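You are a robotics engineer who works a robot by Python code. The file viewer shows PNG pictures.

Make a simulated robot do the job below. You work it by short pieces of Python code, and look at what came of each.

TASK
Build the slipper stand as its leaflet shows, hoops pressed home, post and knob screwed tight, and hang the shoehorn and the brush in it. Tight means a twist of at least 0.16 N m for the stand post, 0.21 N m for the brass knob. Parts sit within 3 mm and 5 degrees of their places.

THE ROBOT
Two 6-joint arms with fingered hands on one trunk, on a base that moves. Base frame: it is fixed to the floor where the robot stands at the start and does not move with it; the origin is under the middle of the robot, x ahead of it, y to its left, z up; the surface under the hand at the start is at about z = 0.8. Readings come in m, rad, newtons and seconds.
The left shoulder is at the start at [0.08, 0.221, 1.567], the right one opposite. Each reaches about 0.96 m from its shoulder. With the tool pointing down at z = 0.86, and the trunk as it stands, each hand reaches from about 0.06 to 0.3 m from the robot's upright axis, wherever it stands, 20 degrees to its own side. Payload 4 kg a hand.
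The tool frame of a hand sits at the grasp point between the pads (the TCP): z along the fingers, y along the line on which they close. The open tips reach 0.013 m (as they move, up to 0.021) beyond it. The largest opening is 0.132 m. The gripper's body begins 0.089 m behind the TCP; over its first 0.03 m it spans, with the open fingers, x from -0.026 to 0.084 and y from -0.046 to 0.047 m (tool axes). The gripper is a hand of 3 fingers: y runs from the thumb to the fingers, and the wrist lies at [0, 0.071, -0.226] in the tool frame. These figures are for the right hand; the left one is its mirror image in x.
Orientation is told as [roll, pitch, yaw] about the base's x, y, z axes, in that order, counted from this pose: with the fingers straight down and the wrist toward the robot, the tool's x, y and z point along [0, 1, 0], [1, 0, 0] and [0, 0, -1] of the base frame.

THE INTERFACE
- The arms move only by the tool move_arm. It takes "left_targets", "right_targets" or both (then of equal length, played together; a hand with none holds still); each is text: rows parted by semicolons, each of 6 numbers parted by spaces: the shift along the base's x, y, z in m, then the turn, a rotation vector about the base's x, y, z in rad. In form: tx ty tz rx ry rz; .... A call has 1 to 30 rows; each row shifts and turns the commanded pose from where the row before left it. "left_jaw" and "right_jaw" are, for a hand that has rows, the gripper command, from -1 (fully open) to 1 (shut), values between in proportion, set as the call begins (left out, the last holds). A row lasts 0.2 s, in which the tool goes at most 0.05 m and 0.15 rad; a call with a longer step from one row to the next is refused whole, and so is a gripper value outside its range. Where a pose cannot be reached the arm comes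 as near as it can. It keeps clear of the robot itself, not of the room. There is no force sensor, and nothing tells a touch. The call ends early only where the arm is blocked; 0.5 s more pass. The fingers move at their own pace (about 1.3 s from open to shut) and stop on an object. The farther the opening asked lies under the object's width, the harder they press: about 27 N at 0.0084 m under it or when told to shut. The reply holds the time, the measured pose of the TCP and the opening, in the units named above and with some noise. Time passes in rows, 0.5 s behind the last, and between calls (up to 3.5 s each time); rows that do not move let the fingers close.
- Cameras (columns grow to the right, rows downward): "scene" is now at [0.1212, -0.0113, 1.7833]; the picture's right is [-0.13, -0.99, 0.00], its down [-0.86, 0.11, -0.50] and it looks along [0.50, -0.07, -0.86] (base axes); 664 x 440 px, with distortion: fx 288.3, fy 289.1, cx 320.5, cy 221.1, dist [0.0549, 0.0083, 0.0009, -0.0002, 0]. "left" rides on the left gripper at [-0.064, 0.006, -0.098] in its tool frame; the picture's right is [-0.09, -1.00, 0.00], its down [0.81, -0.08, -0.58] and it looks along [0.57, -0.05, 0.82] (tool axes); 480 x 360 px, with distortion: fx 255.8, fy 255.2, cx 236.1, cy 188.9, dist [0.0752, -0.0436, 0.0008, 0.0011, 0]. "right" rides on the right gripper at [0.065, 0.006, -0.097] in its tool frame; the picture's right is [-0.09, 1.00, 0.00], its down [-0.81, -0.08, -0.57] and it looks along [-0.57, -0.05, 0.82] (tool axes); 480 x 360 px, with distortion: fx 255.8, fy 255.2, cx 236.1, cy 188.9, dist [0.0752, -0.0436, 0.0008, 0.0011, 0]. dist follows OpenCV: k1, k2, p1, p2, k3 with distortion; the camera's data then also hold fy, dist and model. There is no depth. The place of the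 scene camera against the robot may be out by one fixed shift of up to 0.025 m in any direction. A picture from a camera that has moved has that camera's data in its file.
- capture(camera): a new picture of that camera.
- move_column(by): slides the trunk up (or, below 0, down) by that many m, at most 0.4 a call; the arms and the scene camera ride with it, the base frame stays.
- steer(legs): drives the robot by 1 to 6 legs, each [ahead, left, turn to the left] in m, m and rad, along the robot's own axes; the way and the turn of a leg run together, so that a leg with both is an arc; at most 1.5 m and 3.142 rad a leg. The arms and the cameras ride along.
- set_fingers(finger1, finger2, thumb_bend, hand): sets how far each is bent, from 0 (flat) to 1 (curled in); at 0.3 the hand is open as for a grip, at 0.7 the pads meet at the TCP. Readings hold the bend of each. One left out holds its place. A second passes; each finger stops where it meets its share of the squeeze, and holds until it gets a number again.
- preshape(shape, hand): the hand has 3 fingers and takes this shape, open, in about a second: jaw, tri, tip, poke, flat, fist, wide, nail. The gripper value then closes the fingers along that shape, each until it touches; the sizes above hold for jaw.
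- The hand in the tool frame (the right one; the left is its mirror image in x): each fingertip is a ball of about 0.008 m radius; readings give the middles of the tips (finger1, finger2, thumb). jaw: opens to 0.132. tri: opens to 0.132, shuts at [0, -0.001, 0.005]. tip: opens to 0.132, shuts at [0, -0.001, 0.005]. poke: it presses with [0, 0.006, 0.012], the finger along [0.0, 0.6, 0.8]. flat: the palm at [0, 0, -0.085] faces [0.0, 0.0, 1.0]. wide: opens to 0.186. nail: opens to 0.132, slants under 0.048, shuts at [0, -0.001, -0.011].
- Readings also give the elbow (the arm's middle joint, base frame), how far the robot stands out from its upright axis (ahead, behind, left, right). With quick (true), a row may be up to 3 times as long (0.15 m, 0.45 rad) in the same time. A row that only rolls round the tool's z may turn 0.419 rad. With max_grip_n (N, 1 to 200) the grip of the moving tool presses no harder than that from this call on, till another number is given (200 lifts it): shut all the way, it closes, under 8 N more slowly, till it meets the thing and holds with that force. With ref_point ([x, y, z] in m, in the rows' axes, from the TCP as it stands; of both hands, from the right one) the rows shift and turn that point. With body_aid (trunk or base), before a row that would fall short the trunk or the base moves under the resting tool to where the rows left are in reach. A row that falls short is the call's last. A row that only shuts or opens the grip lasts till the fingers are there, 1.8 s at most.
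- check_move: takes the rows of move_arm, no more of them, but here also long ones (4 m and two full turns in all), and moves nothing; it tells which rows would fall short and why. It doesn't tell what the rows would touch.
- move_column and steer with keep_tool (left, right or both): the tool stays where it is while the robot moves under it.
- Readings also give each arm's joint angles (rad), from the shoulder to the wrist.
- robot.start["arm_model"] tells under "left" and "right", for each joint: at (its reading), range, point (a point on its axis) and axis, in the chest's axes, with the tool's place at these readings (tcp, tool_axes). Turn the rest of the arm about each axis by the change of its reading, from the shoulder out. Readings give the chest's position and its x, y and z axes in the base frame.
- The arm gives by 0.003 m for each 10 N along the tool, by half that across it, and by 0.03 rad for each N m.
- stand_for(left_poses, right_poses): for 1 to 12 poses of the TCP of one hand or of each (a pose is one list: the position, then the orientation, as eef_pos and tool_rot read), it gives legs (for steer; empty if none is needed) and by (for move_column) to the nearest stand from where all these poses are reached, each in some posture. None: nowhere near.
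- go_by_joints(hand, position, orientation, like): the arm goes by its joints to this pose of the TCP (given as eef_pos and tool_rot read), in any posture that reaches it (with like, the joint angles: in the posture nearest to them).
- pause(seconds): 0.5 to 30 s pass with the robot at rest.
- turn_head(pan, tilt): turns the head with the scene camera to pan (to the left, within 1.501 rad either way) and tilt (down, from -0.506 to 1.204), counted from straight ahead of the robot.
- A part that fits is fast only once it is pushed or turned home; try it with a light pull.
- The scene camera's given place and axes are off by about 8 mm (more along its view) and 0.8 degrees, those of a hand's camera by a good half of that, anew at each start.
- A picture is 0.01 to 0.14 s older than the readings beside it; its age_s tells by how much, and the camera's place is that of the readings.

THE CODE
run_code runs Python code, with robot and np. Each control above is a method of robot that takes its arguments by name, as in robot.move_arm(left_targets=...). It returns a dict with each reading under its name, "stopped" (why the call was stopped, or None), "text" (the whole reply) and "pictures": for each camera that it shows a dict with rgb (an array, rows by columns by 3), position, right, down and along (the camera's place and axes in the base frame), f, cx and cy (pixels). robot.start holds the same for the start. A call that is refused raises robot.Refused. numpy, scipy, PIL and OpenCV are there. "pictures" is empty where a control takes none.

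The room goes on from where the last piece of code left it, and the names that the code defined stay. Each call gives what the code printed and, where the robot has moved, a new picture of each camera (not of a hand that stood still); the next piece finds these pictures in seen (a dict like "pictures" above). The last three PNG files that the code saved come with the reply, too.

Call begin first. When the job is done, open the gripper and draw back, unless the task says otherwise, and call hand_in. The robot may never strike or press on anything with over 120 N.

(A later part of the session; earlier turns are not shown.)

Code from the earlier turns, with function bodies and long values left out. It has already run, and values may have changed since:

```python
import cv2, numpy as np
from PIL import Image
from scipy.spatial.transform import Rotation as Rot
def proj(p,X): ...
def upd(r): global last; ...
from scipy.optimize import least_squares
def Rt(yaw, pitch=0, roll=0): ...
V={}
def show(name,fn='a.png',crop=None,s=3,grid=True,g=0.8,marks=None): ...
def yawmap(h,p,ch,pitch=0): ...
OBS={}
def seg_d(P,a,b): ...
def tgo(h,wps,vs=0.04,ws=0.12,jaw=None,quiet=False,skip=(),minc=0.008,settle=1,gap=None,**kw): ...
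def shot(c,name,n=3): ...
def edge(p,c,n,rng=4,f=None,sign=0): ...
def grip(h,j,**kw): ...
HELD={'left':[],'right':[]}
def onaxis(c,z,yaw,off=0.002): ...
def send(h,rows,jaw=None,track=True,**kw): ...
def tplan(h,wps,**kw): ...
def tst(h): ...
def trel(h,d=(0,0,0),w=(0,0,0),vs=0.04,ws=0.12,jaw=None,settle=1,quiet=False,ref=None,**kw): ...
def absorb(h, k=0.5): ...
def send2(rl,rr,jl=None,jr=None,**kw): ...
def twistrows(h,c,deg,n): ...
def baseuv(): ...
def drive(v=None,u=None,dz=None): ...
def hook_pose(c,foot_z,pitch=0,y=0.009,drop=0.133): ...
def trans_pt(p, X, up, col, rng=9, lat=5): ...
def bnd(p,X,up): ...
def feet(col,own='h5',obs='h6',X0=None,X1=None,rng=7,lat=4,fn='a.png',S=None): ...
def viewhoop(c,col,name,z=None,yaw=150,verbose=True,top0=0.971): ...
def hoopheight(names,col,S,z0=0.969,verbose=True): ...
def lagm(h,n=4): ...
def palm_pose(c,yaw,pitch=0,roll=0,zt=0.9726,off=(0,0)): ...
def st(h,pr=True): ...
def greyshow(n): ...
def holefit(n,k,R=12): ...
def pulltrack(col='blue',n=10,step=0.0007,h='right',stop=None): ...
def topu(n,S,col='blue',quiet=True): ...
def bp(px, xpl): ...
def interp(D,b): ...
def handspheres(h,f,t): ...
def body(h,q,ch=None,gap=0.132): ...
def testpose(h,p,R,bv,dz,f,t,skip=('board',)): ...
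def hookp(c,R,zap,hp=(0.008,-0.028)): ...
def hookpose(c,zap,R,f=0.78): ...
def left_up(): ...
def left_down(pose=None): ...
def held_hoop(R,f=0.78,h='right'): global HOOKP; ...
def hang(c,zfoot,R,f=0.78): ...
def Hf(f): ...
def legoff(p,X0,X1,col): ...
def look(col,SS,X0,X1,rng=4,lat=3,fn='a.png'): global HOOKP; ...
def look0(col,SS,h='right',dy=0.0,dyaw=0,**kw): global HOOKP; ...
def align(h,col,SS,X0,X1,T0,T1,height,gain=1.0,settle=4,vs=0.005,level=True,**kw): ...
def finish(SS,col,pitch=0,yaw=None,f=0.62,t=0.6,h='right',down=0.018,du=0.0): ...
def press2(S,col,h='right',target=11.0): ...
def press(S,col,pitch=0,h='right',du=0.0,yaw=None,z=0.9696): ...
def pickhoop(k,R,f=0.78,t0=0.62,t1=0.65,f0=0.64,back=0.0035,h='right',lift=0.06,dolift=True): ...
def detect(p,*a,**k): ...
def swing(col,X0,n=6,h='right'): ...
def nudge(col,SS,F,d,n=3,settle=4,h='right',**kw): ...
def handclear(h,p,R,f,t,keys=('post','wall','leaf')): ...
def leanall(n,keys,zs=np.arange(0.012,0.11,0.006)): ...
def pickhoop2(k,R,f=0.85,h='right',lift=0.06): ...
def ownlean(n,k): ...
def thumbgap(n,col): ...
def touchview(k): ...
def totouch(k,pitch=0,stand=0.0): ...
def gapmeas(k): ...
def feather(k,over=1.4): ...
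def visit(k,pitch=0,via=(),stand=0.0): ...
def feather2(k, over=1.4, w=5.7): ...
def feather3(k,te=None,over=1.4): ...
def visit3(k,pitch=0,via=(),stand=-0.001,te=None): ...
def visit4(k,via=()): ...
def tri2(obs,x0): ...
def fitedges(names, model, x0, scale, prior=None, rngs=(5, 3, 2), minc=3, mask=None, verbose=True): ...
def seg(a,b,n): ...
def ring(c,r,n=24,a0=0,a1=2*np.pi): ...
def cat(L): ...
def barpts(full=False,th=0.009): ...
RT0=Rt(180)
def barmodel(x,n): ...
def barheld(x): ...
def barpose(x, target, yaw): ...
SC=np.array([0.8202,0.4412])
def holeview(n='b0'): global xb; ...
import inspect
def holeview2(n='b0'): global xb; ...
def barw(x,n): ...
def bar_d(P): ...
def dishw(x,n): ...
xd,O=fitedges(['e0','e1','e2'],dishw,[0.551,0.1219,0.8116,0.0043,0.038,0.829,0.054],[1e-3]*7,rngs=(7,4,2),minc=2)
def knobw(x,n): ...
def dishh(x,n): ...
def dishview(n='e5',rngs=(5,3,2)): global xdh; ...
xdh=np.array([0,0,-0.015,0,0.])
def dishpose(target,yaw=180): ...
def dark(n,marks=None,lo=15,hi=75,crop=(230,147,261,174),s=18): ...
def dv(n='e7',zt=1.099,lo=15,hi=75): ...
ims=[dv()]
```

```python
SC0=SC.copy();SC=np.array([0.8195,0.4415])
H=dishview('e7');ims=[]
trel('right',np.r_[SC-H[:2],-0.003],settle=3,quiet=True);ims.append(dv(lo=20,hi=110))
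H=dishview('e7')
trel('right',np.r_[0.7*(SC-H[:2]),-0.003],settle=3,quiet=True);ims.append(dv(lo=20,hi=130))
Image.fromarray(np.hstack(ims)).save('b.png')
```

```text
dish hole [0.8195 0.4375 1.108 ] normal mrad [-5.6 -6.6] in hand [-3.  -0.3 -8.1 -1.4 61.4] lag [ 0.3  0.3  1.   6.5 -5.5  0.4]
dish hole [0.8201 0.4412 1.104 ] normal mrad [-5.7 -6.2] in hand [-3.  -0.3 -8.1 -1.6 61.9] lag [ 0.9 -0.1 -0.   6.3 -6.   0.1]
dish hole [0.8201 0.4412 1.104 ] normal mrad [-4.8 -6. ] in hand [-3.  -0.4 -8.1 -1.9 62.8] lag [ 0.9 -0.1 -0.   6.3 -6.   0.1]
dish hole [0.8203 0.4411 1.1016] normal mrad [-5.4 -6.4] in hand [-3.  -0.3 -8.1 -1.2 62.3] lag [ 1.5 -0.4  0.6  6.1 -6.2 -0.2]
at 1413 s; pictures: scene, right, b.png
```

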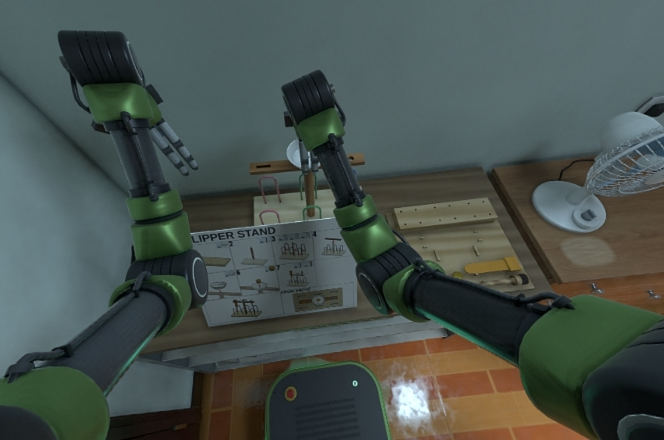

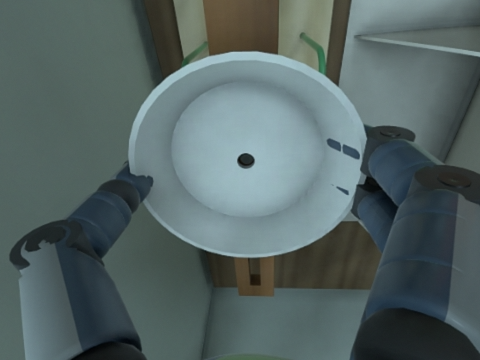

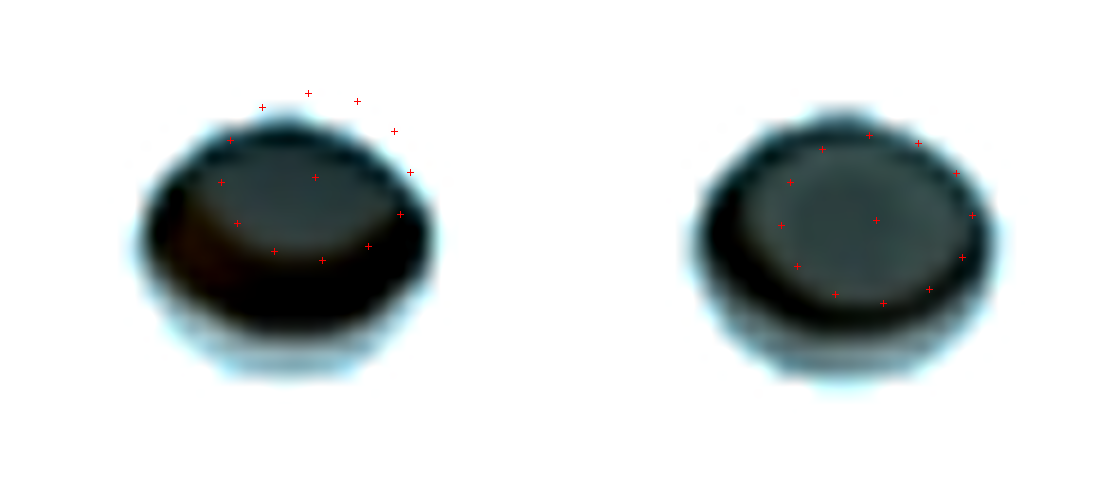

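```python
ims=[]
for d in [(-0.0003,0,-0.004),(0,0,-0.004),(0,0,-0.004)]:
    trel('right',d,settle=3,quiet=True);H=dishview('e7');ims.append(show('e7',None,(225,140,265,190),10))
    if xdh[2]>-0.0068: break
Image.fromarray(np.hstack(ims)).save('b.png')
```

```text
dish hole [0.8196 0.4423 1.0978] normal mrad [-6.  -6.4] in hand [-3.  -0.3 -8.1 -1.2 62.3] lag [ 1.1  0.8  0.8  6.1 -6.7 -0.5]
dish hole [0.8193 0.4411 1.0927] normal mrad [-7.  -6.3] in hand [-3.  -0.3 -8.1 -1.4 60.6] lag [ 0.7 -0.4 -0.3  6.2 -6.1  0. ]
dish hole [0.8186 0.4419 1.0898] normal mrad [-7.  -5.9] in hand [-2.9 -0.3 -8.1 -0.9 60. ] lag [-0.   0.4  0.8  5.4 -5.4  0.6]
at 1416 s; pictures: scene, right, b.png
```

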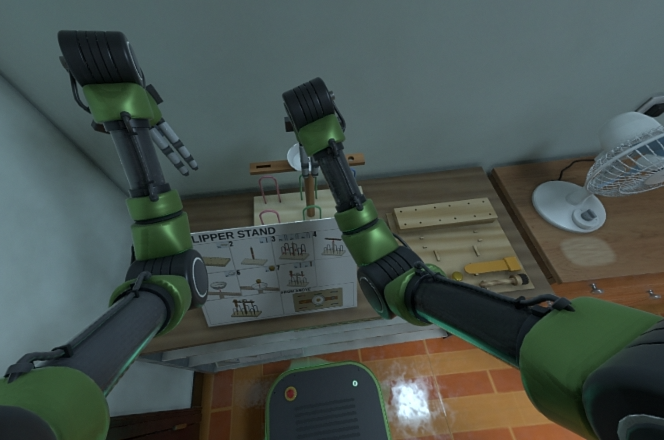

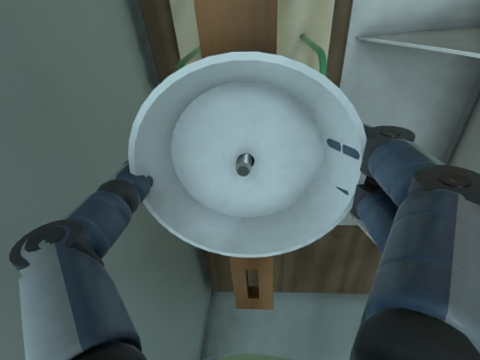

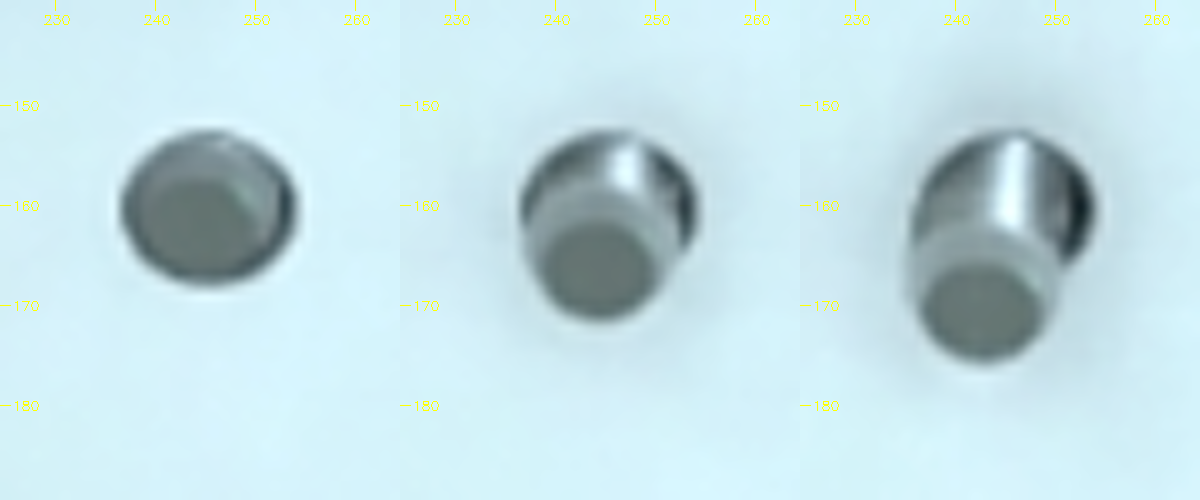

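```python
ims=[]
for d in [(0.0007,0,-0.004),(0,0,-0.002),(0,0,-0.0015)]:
    trel('right',d,settle=3,quiet=True);H=dishview('e7');ims.append(show('e7',None,(225,140,265,190),10))
    if xdh[2]>-0.0074: break
Image.fromarray(np.hstack(ims)).save('b.png')
```

```text
dish hole [0.8196 0.4415 1.086 ] normal mrad [-6.4 -2.2] in hand [-3.  -0.4 -8.  -5.2 60.7] lag [ 0.3  0.1  0.9  5.9 -5.5  0.3]
dish hole [0.8196 0.4415 1.0859] normal mrad [-3.  -0.3] in hand [-3.1 -0.4 -7.7 -7.4 64.2] lag [ 0.5  0.2  2.5  6.1 -5.6  0.3]
dish hole [0.8196 0.441  1.0858] normal mrad [-0.9  0.6] in hand [-3.4 -0.4 -6.8 -8.  68.9] lag [ 0.8 -0.4  3.   5.9 -8.3  0.1]
at 1419 s; pictures: scene, right, b.png
```

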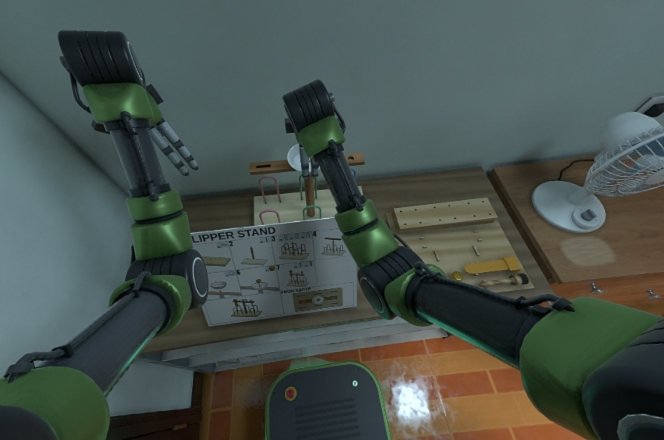

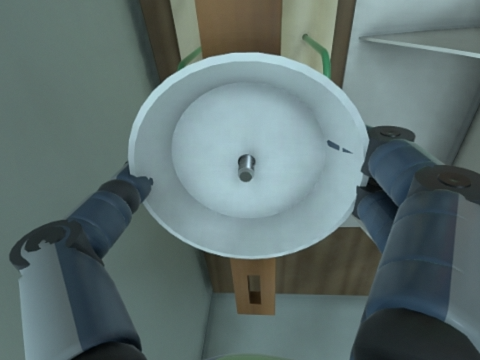

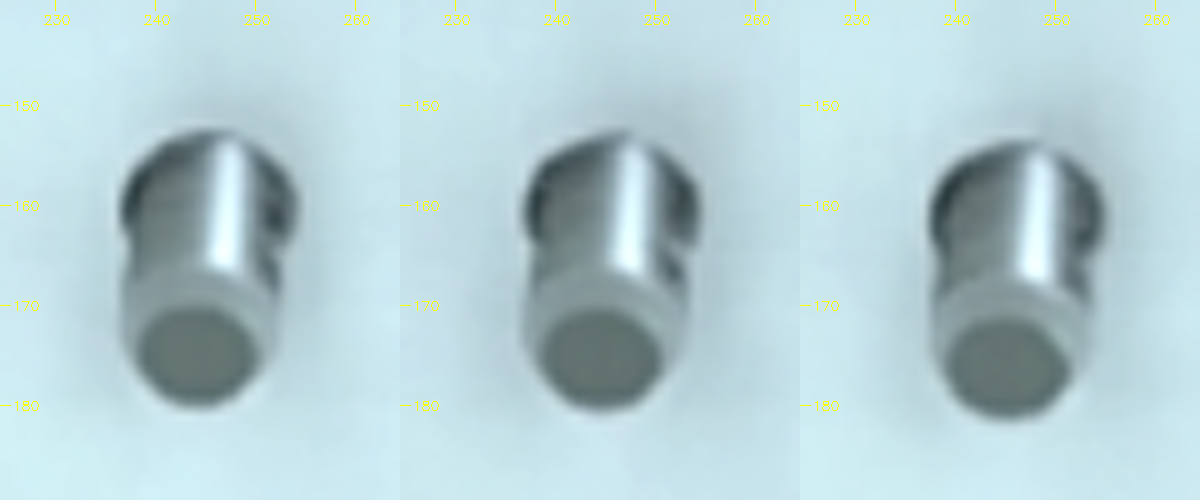

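```python
trel('right',(0,0,0.002),settle=2,quiet=True)
grip('right',-1);HELD['right']=[]
shot('right','f0',6)
trel('right',(0,0,0.06),vs=0.02,settle=3);shot('right','f1',6)
tgo('right',[(np.array([0.82,0.48,1.15]),Rt(180))],settle=3);shot('right','f2',6)
tgo('right',[(np.array([0.82,0.385,1.15]),Rt(180))],settle=3);shot('right','f3',6)
xd2,O=fitedges(['f0','f1','f2','f3'],dishw,np.r_[SC,1.085,xd[3],xd[4],1.085+0.0194,xd[6]],[1e-3]*7,rngs=(5,3,2),minc=2);print(xd2)
Image.fromarray(np.vstack([np.hstack([show(k,None,s=1.5) for k in ks]) for ks in (('f0','f1'),('f2','f3'))])).save('a.png')
```

```text
right t 1421.2 uvz [0.8226 0.4415 1.0908] rpy [ -0.3   3.9 180. ] gap 0.1318 lag [ 0.9 -0.3 -1.   4.5 -6.4  0. ]
  tips [[0.0117, 0.0745, 0.0054], [-0.0124, 0.0735, 0.0062], [0.0, -0.0753, 0.0034]]
right t 1422.5 uvz [0.822  0.4424 1.1528] rpy [ -0.3   3.9 180. ] gap 0.1318 lag [ 0.3  0.7  1.   4.5 -6.4  0. ]
right t 1423.6 uvz [0.821  0.479  1.1502] rpy [ -0.3   0.3 179.9] gap 0.1318 lag [ 1.  -1.   0.2  6.  -6.  -1.3]
right t 1424.8 uvz [0.8218 0.3848 1.1505] rpy [  -0.3    0.3 -180. ] gap 0.1318 lag [ 1.8 -0.2  0.5  6.  -6.   0.7]
n {'f0': 90, 'f1': 90, 'f2': 67, 'f3': 89} res 0.36 sd [0.02 0.05 0.12 0.04 0.04 0.1  0.04]
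[0.8196 0.4412 1.0857 0.0046 0.0385 1.105  0.0521]
at 1425 s; pictures: scene, right, a.png
```

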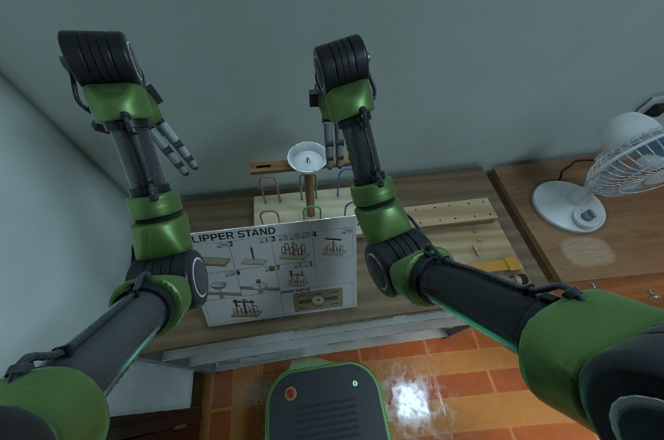

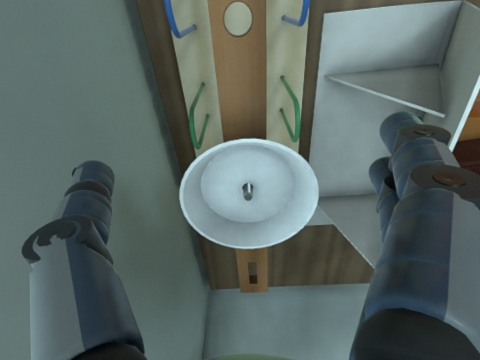

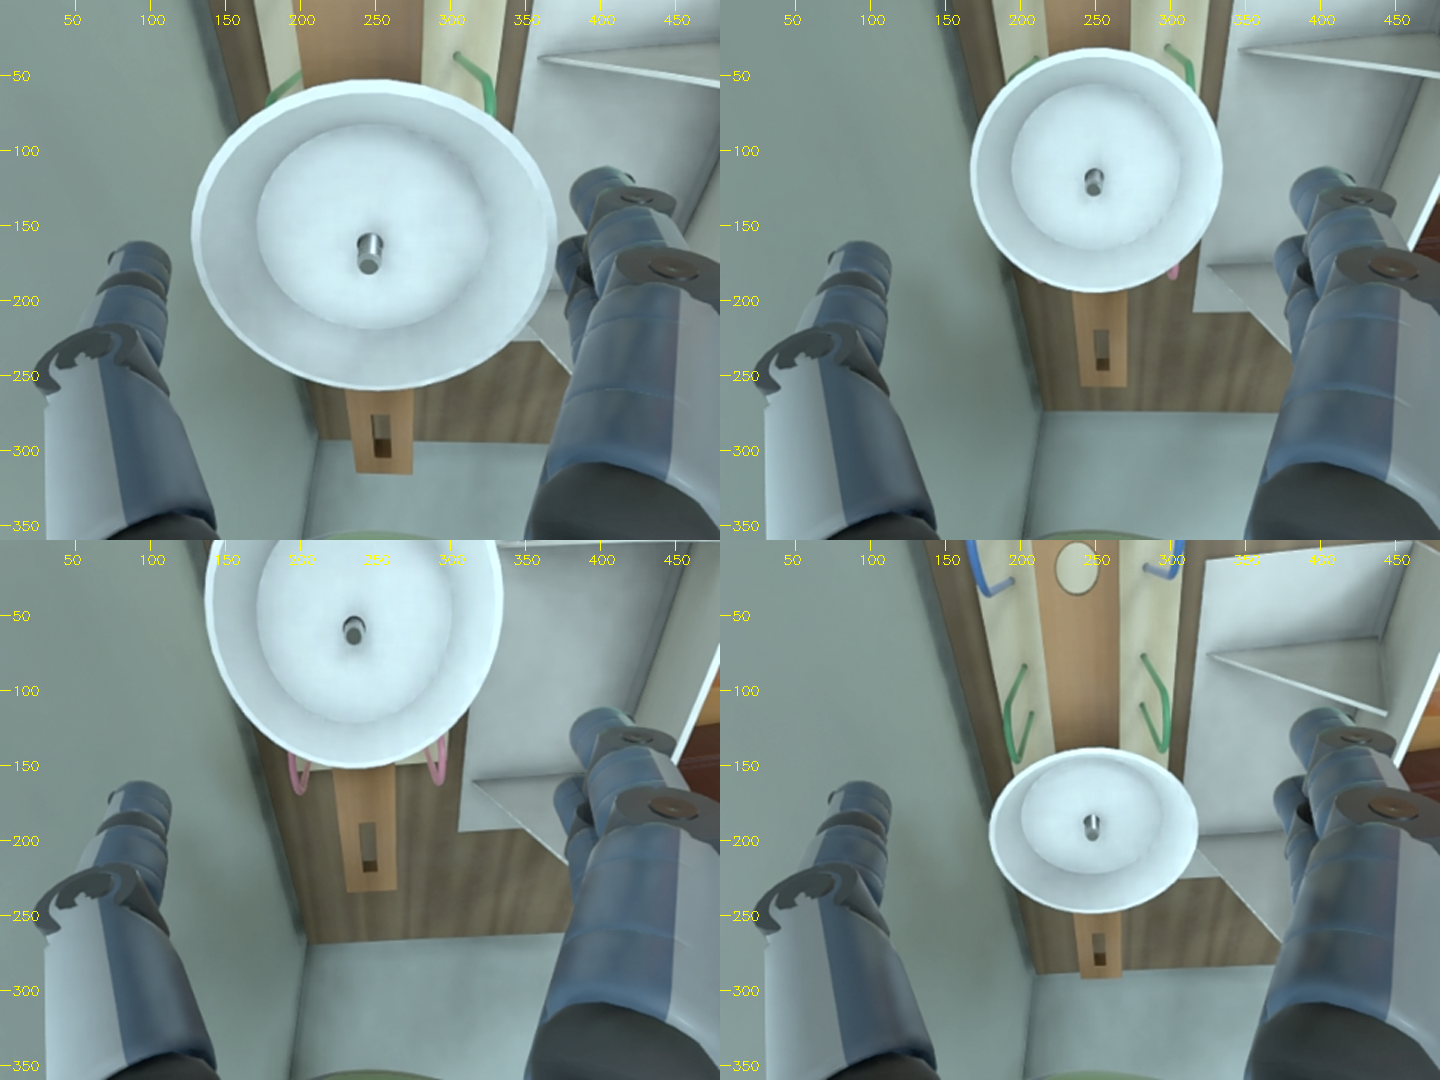

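```python
SC=np.array([0.8196,0.4412])
def dish_d(P):
    P=np.asarray(P);r=np.linalg.norm(P[:,:2]-SC,axis=1);Q=np.c_[r,P[:,2],0*r]
    return np.minimum(seg_d(Q,[0,1.0842,0],[0.0392,1.0842,0]),seg_d(Q,[0.0392,1.0842,0],[0.051,1.1045,0]))-0.0015
OBS['dish']=dish_d
tgo('right',[(np.array([0.80,0.42,1.17]),Rt(180))],settle=1)
drive(v=0.10)
tgo('right',[(np.array([0.60,0.04,1.05]),Rt(180)),(np.array([0.5445,0.04,0.90]),Rt(180))],settle=3)
shot('right','n0',4)
tgo('right',[(np.array([0.5445,0.08,0.87]),Rt(180))],settle=3);shot('right','n1',4)
tgo('right',[(np.array([0.5445,0.01,0.865]),Rt(180))],settle=3);shot('right','n2',4)
Image.fromarray(np.vstack([np.hstack([show(k,None,s=1.5) for k in ks]) for ks in (('n0','n1'),('n2','n2'))])).save('a.png')
```

```text
right t 1425.7 uvz [0.801  0.4218 1.1698] rpy [ -0.2   0.5 179.9] gap 0.1318 lag [ 1.   1.8 -0.2  4.  -8.  -1.3]
base [0.1833 0.1004 1.4672] heading -0.45
right t 1432.1 uvz [0.5436 0.04   0.9001] rpy [  0.1   0.1 179.8] gap 0.1318 lag [-1.   0.   0.1 -2.  -2.  -4.3]
right t 1433.2 uvz [0.5438 0.0815 0.8708] rpy [  0.3   0.1 180. ] gap 0.1318 lag [-0.7  1.5  0.8 -5.  -2.  -0.3]
right t 1434.3 uvz [0.544  0.0099 0.8655] rpy [  0.2   0.1 180. ] gap 0.1318 lag [-0.5 -0.1  0.5 -4.  -2.  -0.3]
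at 1434 s; pictures: scene, right, left, a.png
```

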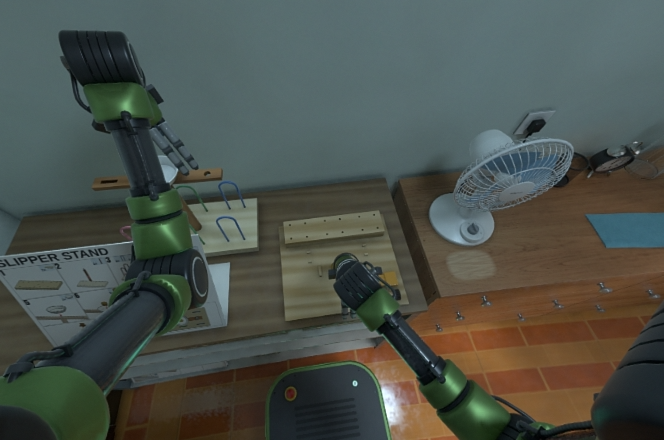

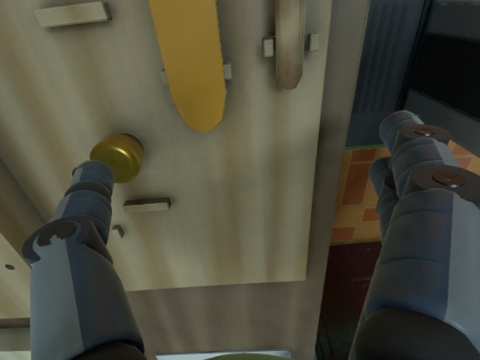

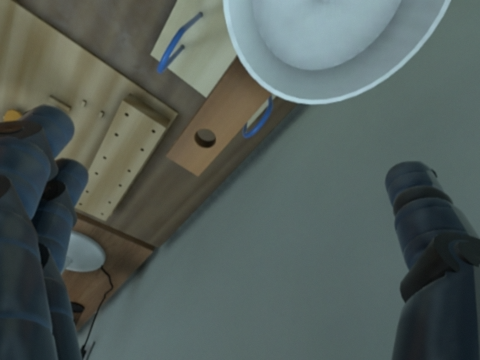

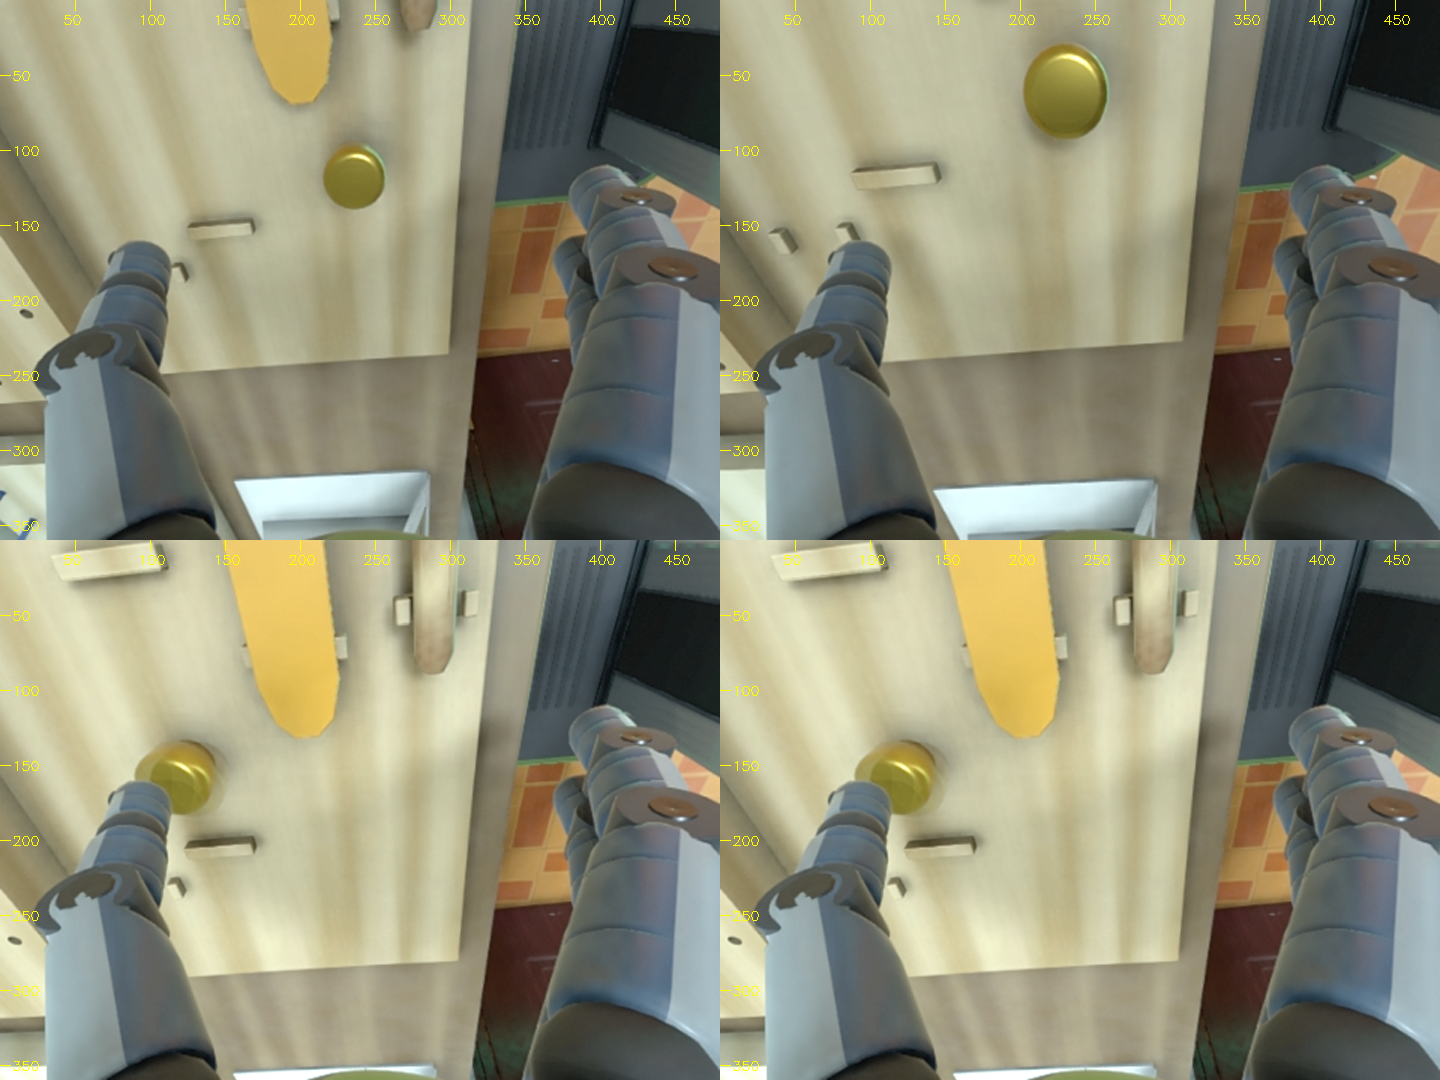

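```python
tst('right');shot('right','n3',1);upd(robot.pause(seconds=1.0));shot('right','n4',4);shot('scene','s0',4)
Image.fromarray(np.hstack([show(k,None,(50,80,250,240),4) for k in ('n3','n4')])).save('a.png');show('s0','b.png',(270,200,420,330),6)
```

```text
right t 1434.3 uvz [0.544  0.0099 0.8655] rpy [  0.2   0.1 180. ] gap 0.1318 lag [-0.5 -0.1  0.5 -4.  -2.  -0.3]
at 1435 s; pictures: scene, a.png, b.png
```

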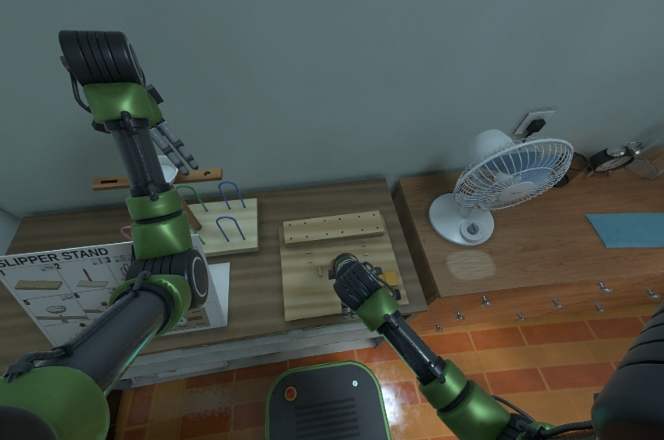

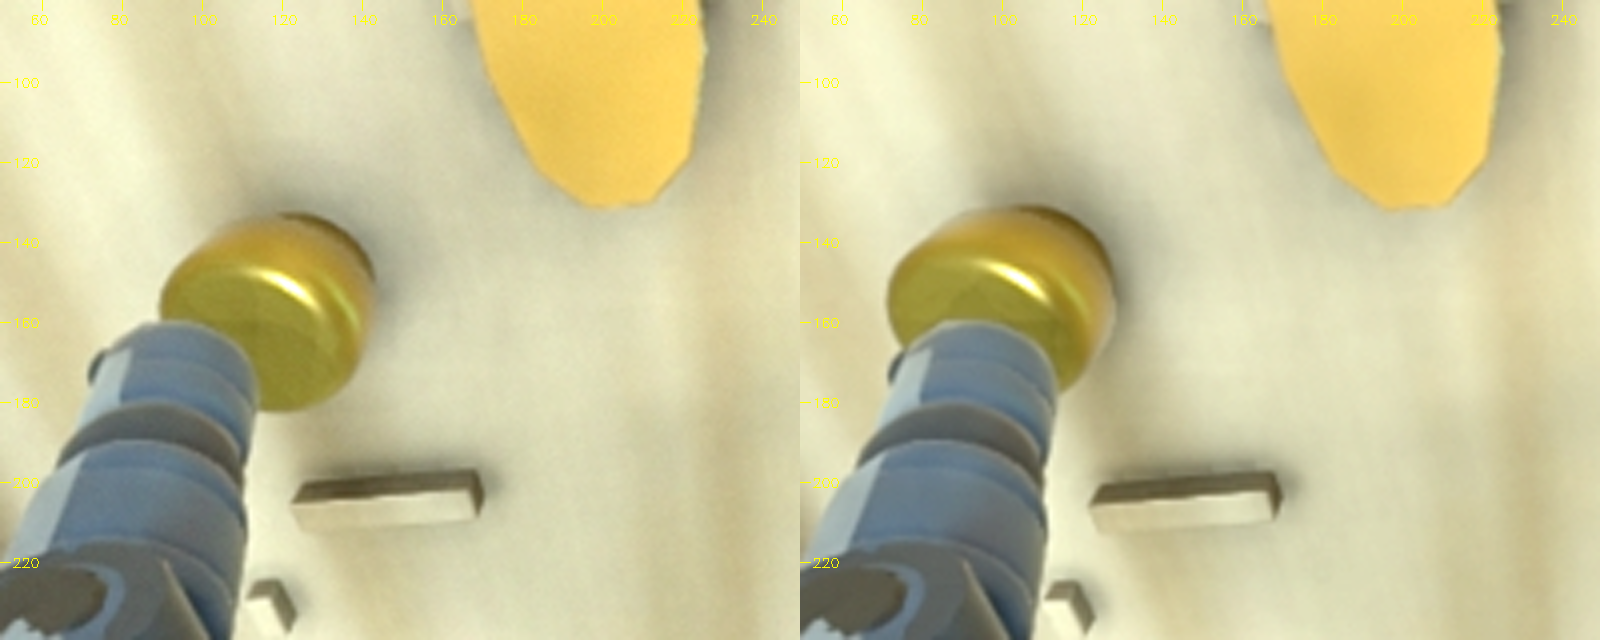

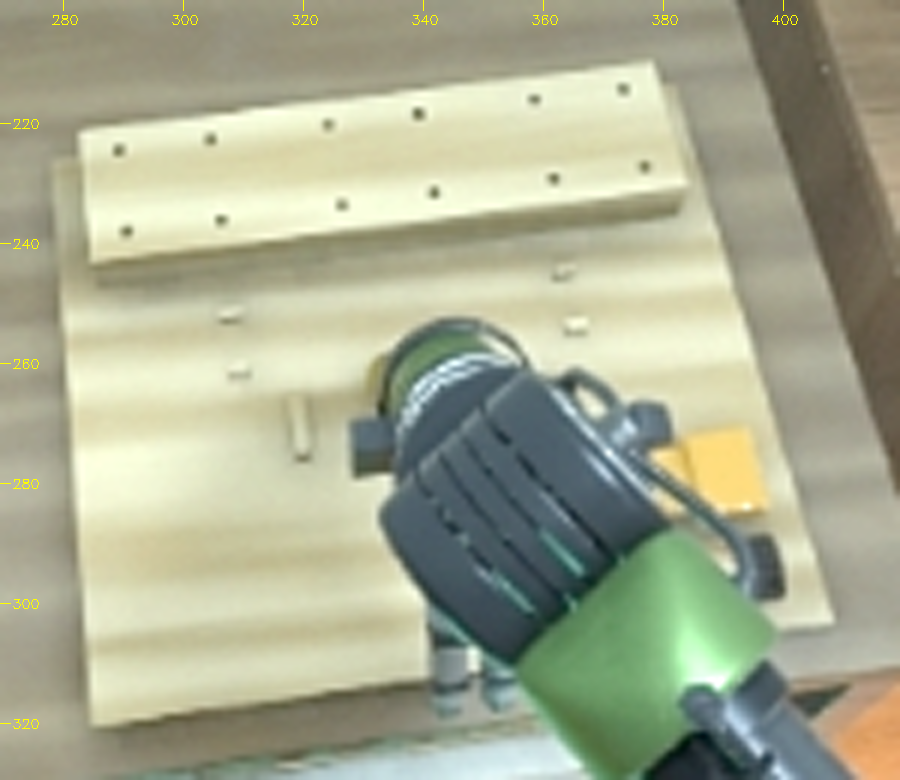

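```python
tgo('right',[(np.array([0.5445,0.01,0.885]),Rt(180)),(np.array([0.625,0.01,0.885]),Rt(180))],settle=3);shot('right','n0',6)
upd(robot.pause(seconds=1.0));shot('right','n3',6)
tgo('right',[(np.array([0.625,0.08,0.875]),Rt(180))],settle=3);shot('right','n1',6)
tgo('right',[(np.array([0.625,0.03,0.875]),Rt(180)),(np.array([0.625,0.0,0.875]),Rt(180,0,-25))],settle=3);shot('right','n2',6)
Image.fromarray(np.vstack([np.hstack([show(k,None,s=1.5) for k in ks]) for ks in (('n0','n3'),('n1','n2'))])).save('a.png')
```

```text
near {'rack': (np.float64(0.032), 'ttip', 3)}
right t 1437.0 uvz [0.6247 0.0096 0.8853] rpy [  0.1   0.1 179.8] gap 0.1318 lag [-0.2 -0.4  0.3 -2.  -2.  -3.3]
near {'rack': (np.float64(0.023), 'ttip', 1)}
right t 1439.2 uvz [0.6239 0.0811 0.875 ] rpy [  0.2   0.1 179.8] gap 0.1318 lag [-1.1  1.1  0.  -4.  -2.  -3.3]
near {'rack': (np.float64(0.023), 'ttip', 0)}
right t 1441.0 uvz [0.6242 0.0007 0.8755] rpy [  24.9    0.  -179.9] gap 0.1318 lag [-0.8  0.7  0.5  1.3  0.   1.7]
at 1441 s; pictures: scene, right, a.png
```

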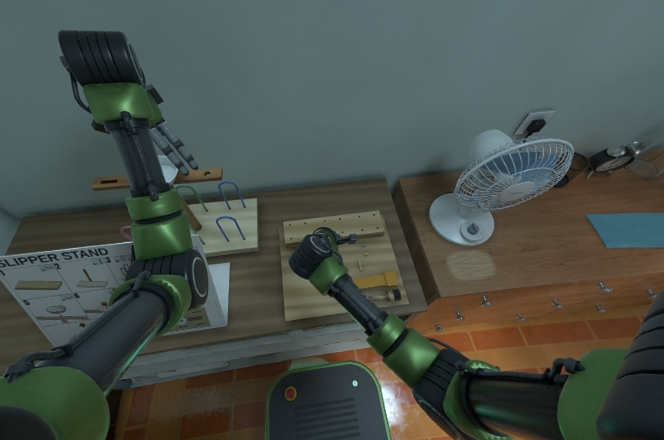

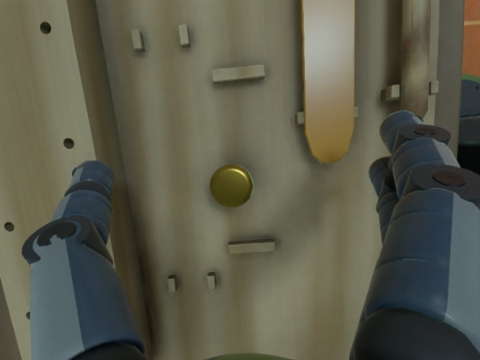

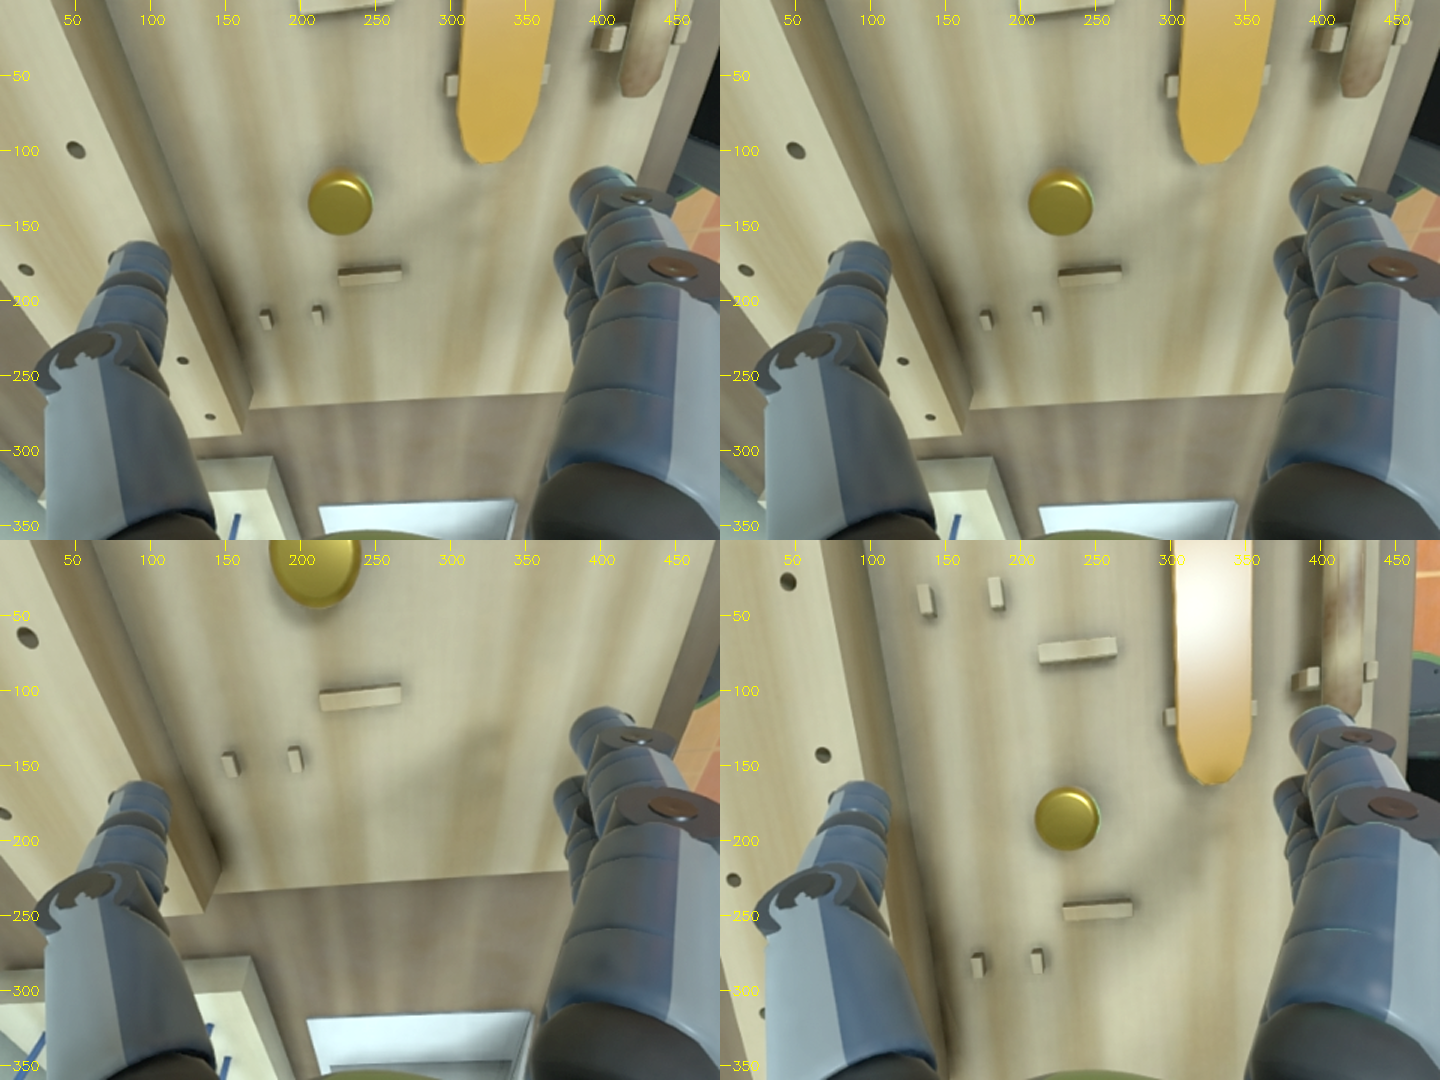

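```python
for tgt in [((0.63,-0.02,0.885),35),((0.63,0.0,0.885),35),((0.63,0.0,0.885),25),((0.63,0.02,0.885),20)]:
    try:
        tgo('right',[(np.array([0.625,0.0,0.89]),Rt(180)),(np.array(tgt[0]),Rt(180,0,tgt[1]))],settle=3);break
    except RuntimeError as e: print(tgt,e)
shot('right','n4',8);show('n4','a.png',s=2)
c=proj(V['n4'],np.array([[0.634,0.027,0.82]]))[0];show('n4','b.png',(c[0]-40,c[1]-40,c[0]+40,c[1]+40),10)
```

```text
((0.63, -0.02, 0.885), 35) not reachable err 0.0293 margin 0.00
((0.63, 0.0, 0.885), 35) not reachable err 0.0190 margin 0.00
near {'rack': (np.float64(0.027), 'ttip', 0)}
right t 1443.3 uvz [0.6289 0.0004 0.8863] rpy [ -25.    -0.1 -179.8] gap 0.1318 lag [-1.1  0.5  1.3 -0.3  2.   3.7]
at 1443 s; pictures: scene, right, a.png, b.png
```

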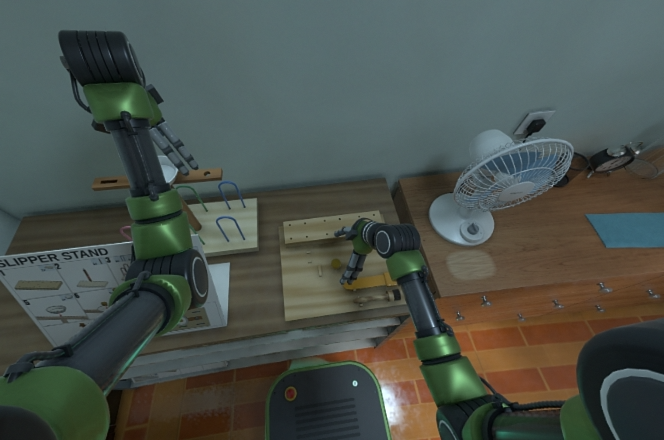

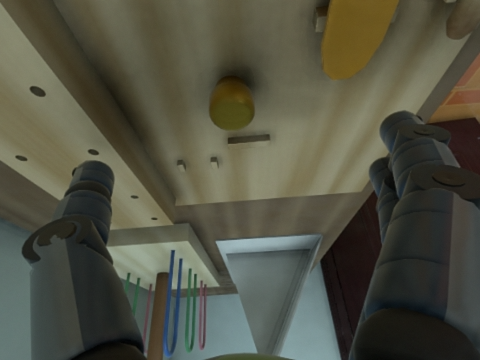

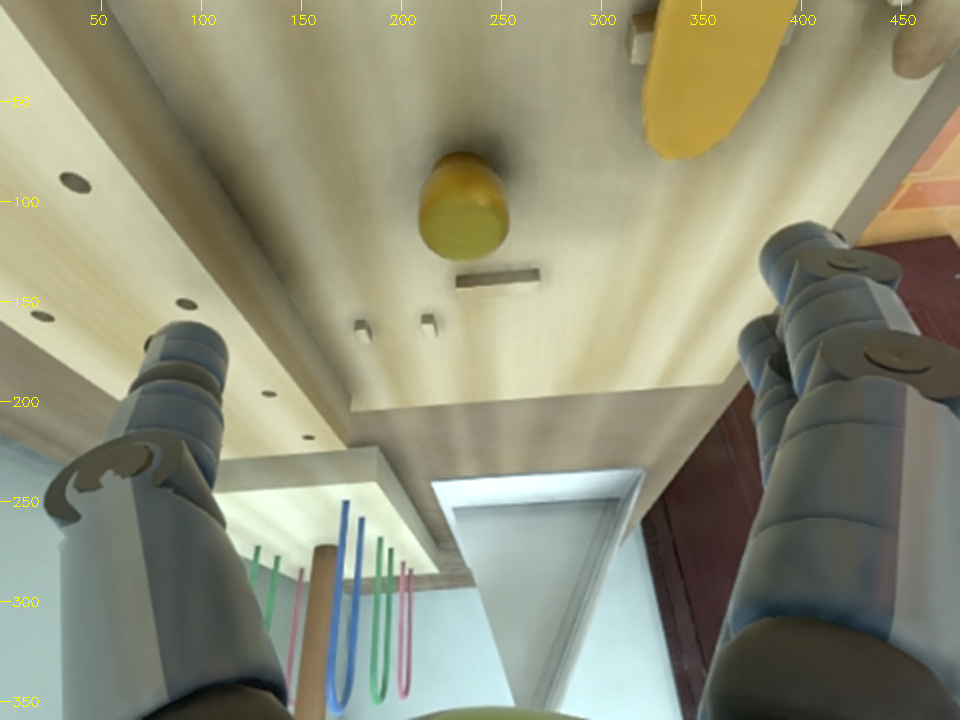

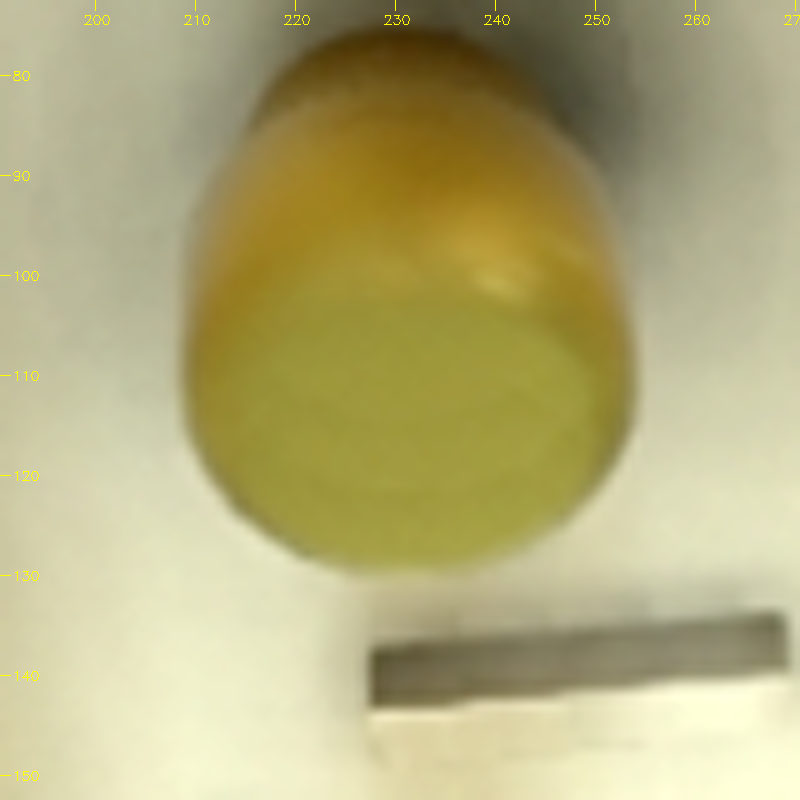

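```python
def knobprof(x):  # x: u,v,ztop,r,hh,rb,zb
    r=x[3];c=0.003
    pr=[(r-c+c*np.sin(a),x[2]-c+c*np.cos(a)) for a in np.linspace(0,np.pi/2,5)]+[(r-c+c*np.cos(a),x[2]-x[4]+c-c*np.sin(a)) for a in np.linspace(0,np.pi/2,5)]+[(x[5],x[6])]
    return np.vstack([ring([x[0],x[1],z],rr,48)[0] for rr,z in pr])
ANG=np.linspace(0,2*np.pi,48,endpoint=False);DIRS=np.c_[np.cos(ANG),np.sin(ANG)]
def silh(n,P):
    q=proj(V[n],P);i=(q@DIRS.T).argmax(0);return q[i]
def fitsil(names,model,x0,scale,prior,rngs=(6,3,2)):
    x=np.array(x0,float)
    for rng in rngs:
        O={}
        for n in names:
            q=silh(n,model(x,n));o=[]
            for i in range(len(q)):
                r=edge(V[n],q[i],DIRS[i],rng,f=lambda v:(v[:,0]+v[:,1]-2*v[:,2])/(v.sum(1)+30)*200)
                if r is not None and r[1]>2: o.append((i,r[0]@DIRS[i]))
            O[n]=(np.array([a[0] for a in o],int),np.array([a[1] for a in o]))
        def f(xx): return np.concatenate([((proj(V[n],model(xx,n))@DIRS.T).max(0)[O[n][0]]-O[n][1]) for n in names]+[(xx-np.array(x0))/np.array(prior)*0.3])
        s=least_squares(f,x,x_scale=scale,loss='soft_l1',f_scale=0.3);x=s.x
    print({n:len(O[n][0]) for n in names},np.median(abs(s.fun)).round(2));return x
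ks=['n0','n1','n2','n4']
p0=tri2([('n0',(226.5,136)),('n2',(231,187)),('n4',(231,112))],[0.634,0.027,0.83]);print(p0)
xk=fitsil(ks,lambda x,n:knobprof(x),[0.6335,0.027,0.834,0.0155,0.016,0.011,0.808],[1e-3]*7,[0.01,0.01,0.01,0.003,0.005,0.005,0.001]);print(xk)
Image.fromarray(np.hstack([show(k,None,(int(c[0])-40,max(0,int(c[1])-40),int(c[0])+40,max(0,int(c[1])-40)+80),6,marks=silh(k,knobprof(xk))) for k in ks for c in [proj(V[k],xk[None,:3]-[0,0,0.01])[0]]])).save('a.png')
```

```text
(array([0.6334, 0.0157, 0.8304]), np.float64(1.04))
{'n0': 21, 'n1': 25, 'n2': 30, 'n4': 35} 0.4
[0.6334 0.0182 0.8478 0.0105 0.016  0.0137 0.8171]
at 1443 s; pictures: a.png
```

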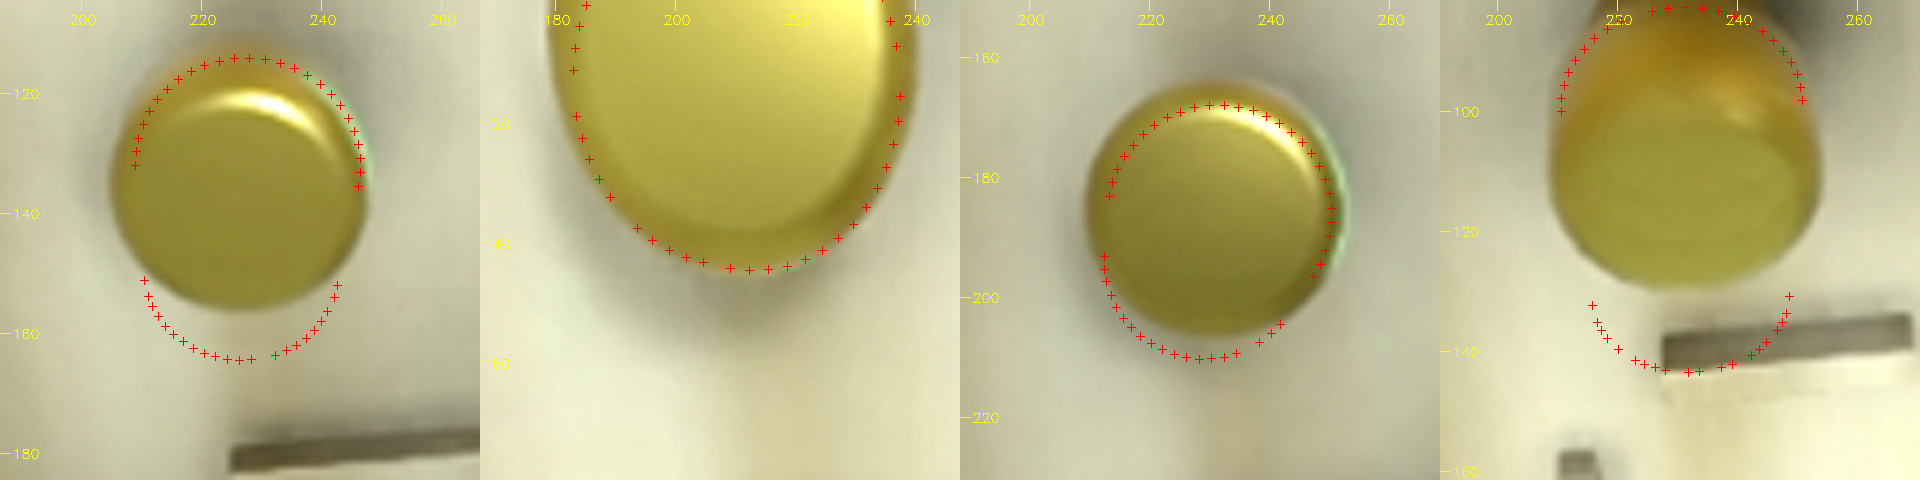

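```python
xk=fitsil(ks,lambda x,n:knobprof(x),[0.6334,0.0157,0.832,0.0153,0.016,0.0115,0.808],[1e-3]*7,[0.01,0.01,0.01,0.003,0.005,0.005,0.001],rngs=(4,3,2));print(xk)
Image.fromarray(np.hstack([show(k,None,(int(c[0])-40,max(0,int(c[1])-40),int(c[0])+40,max(0,int(c[1])-40)+80),6,marks=silh(k,knobprof(xk))) for k in ks for c in [proj(V[k],xk[None,:3]-[0,0,0.01])[0]]])).save('a.png')
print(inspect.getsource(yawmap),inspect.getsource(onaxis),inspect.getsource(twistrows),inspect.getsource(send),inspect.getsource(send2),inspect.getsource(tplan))
```

```text
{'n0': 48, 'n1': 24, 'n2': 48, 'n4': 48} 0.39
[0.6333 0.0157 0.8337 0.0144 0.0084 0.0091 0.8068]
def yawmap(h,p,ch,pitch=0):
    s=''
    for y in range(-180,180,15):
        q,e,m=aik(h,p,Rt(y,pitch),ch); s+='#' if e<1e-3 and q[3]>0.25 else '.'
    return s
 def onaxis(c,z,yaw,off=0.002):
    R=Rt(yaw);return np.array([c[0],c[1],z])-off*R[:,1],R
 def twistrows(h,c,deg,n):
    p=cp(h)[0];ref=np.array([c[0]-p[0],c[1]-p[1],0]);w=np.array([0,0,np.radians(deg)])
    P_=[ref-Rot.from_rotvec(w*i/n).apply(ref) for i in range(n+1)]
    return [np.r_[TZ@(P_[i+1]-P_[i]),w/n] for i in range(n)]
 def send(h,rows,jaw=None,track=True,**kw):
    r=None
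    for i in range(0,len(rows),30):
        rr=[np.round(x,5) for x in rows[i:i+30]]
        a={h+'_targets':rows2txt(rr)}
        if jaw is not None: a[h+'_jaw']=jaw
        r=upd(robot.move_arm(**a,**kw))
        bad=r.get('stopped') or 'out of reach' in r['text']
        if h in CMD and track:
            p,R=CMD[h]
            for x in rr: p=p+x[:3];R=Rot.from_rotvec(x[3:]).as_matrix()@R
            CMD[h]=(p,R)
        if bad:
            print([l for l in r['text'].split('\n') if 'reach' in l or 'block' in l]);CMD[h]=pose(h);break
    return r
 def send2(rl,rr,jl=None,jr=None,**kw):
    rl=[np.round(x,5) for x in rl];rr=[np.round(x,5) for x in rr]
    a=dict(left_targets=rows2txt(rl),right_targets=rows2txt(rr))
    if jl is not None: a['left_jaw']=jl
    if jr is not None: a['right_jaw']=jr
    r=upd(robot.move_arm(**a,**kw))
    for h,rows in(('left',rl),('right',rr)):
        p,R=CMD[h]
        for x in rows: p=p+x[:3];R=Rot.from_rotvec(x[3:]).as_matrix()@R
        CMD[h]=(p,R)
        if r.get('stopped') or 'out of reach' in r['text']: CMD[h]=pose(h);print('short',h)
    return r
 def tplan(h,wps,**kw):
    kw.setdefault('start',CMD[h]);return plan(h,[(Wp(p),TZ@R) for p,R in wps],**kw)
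at 1443 s; pictures: a.png
```

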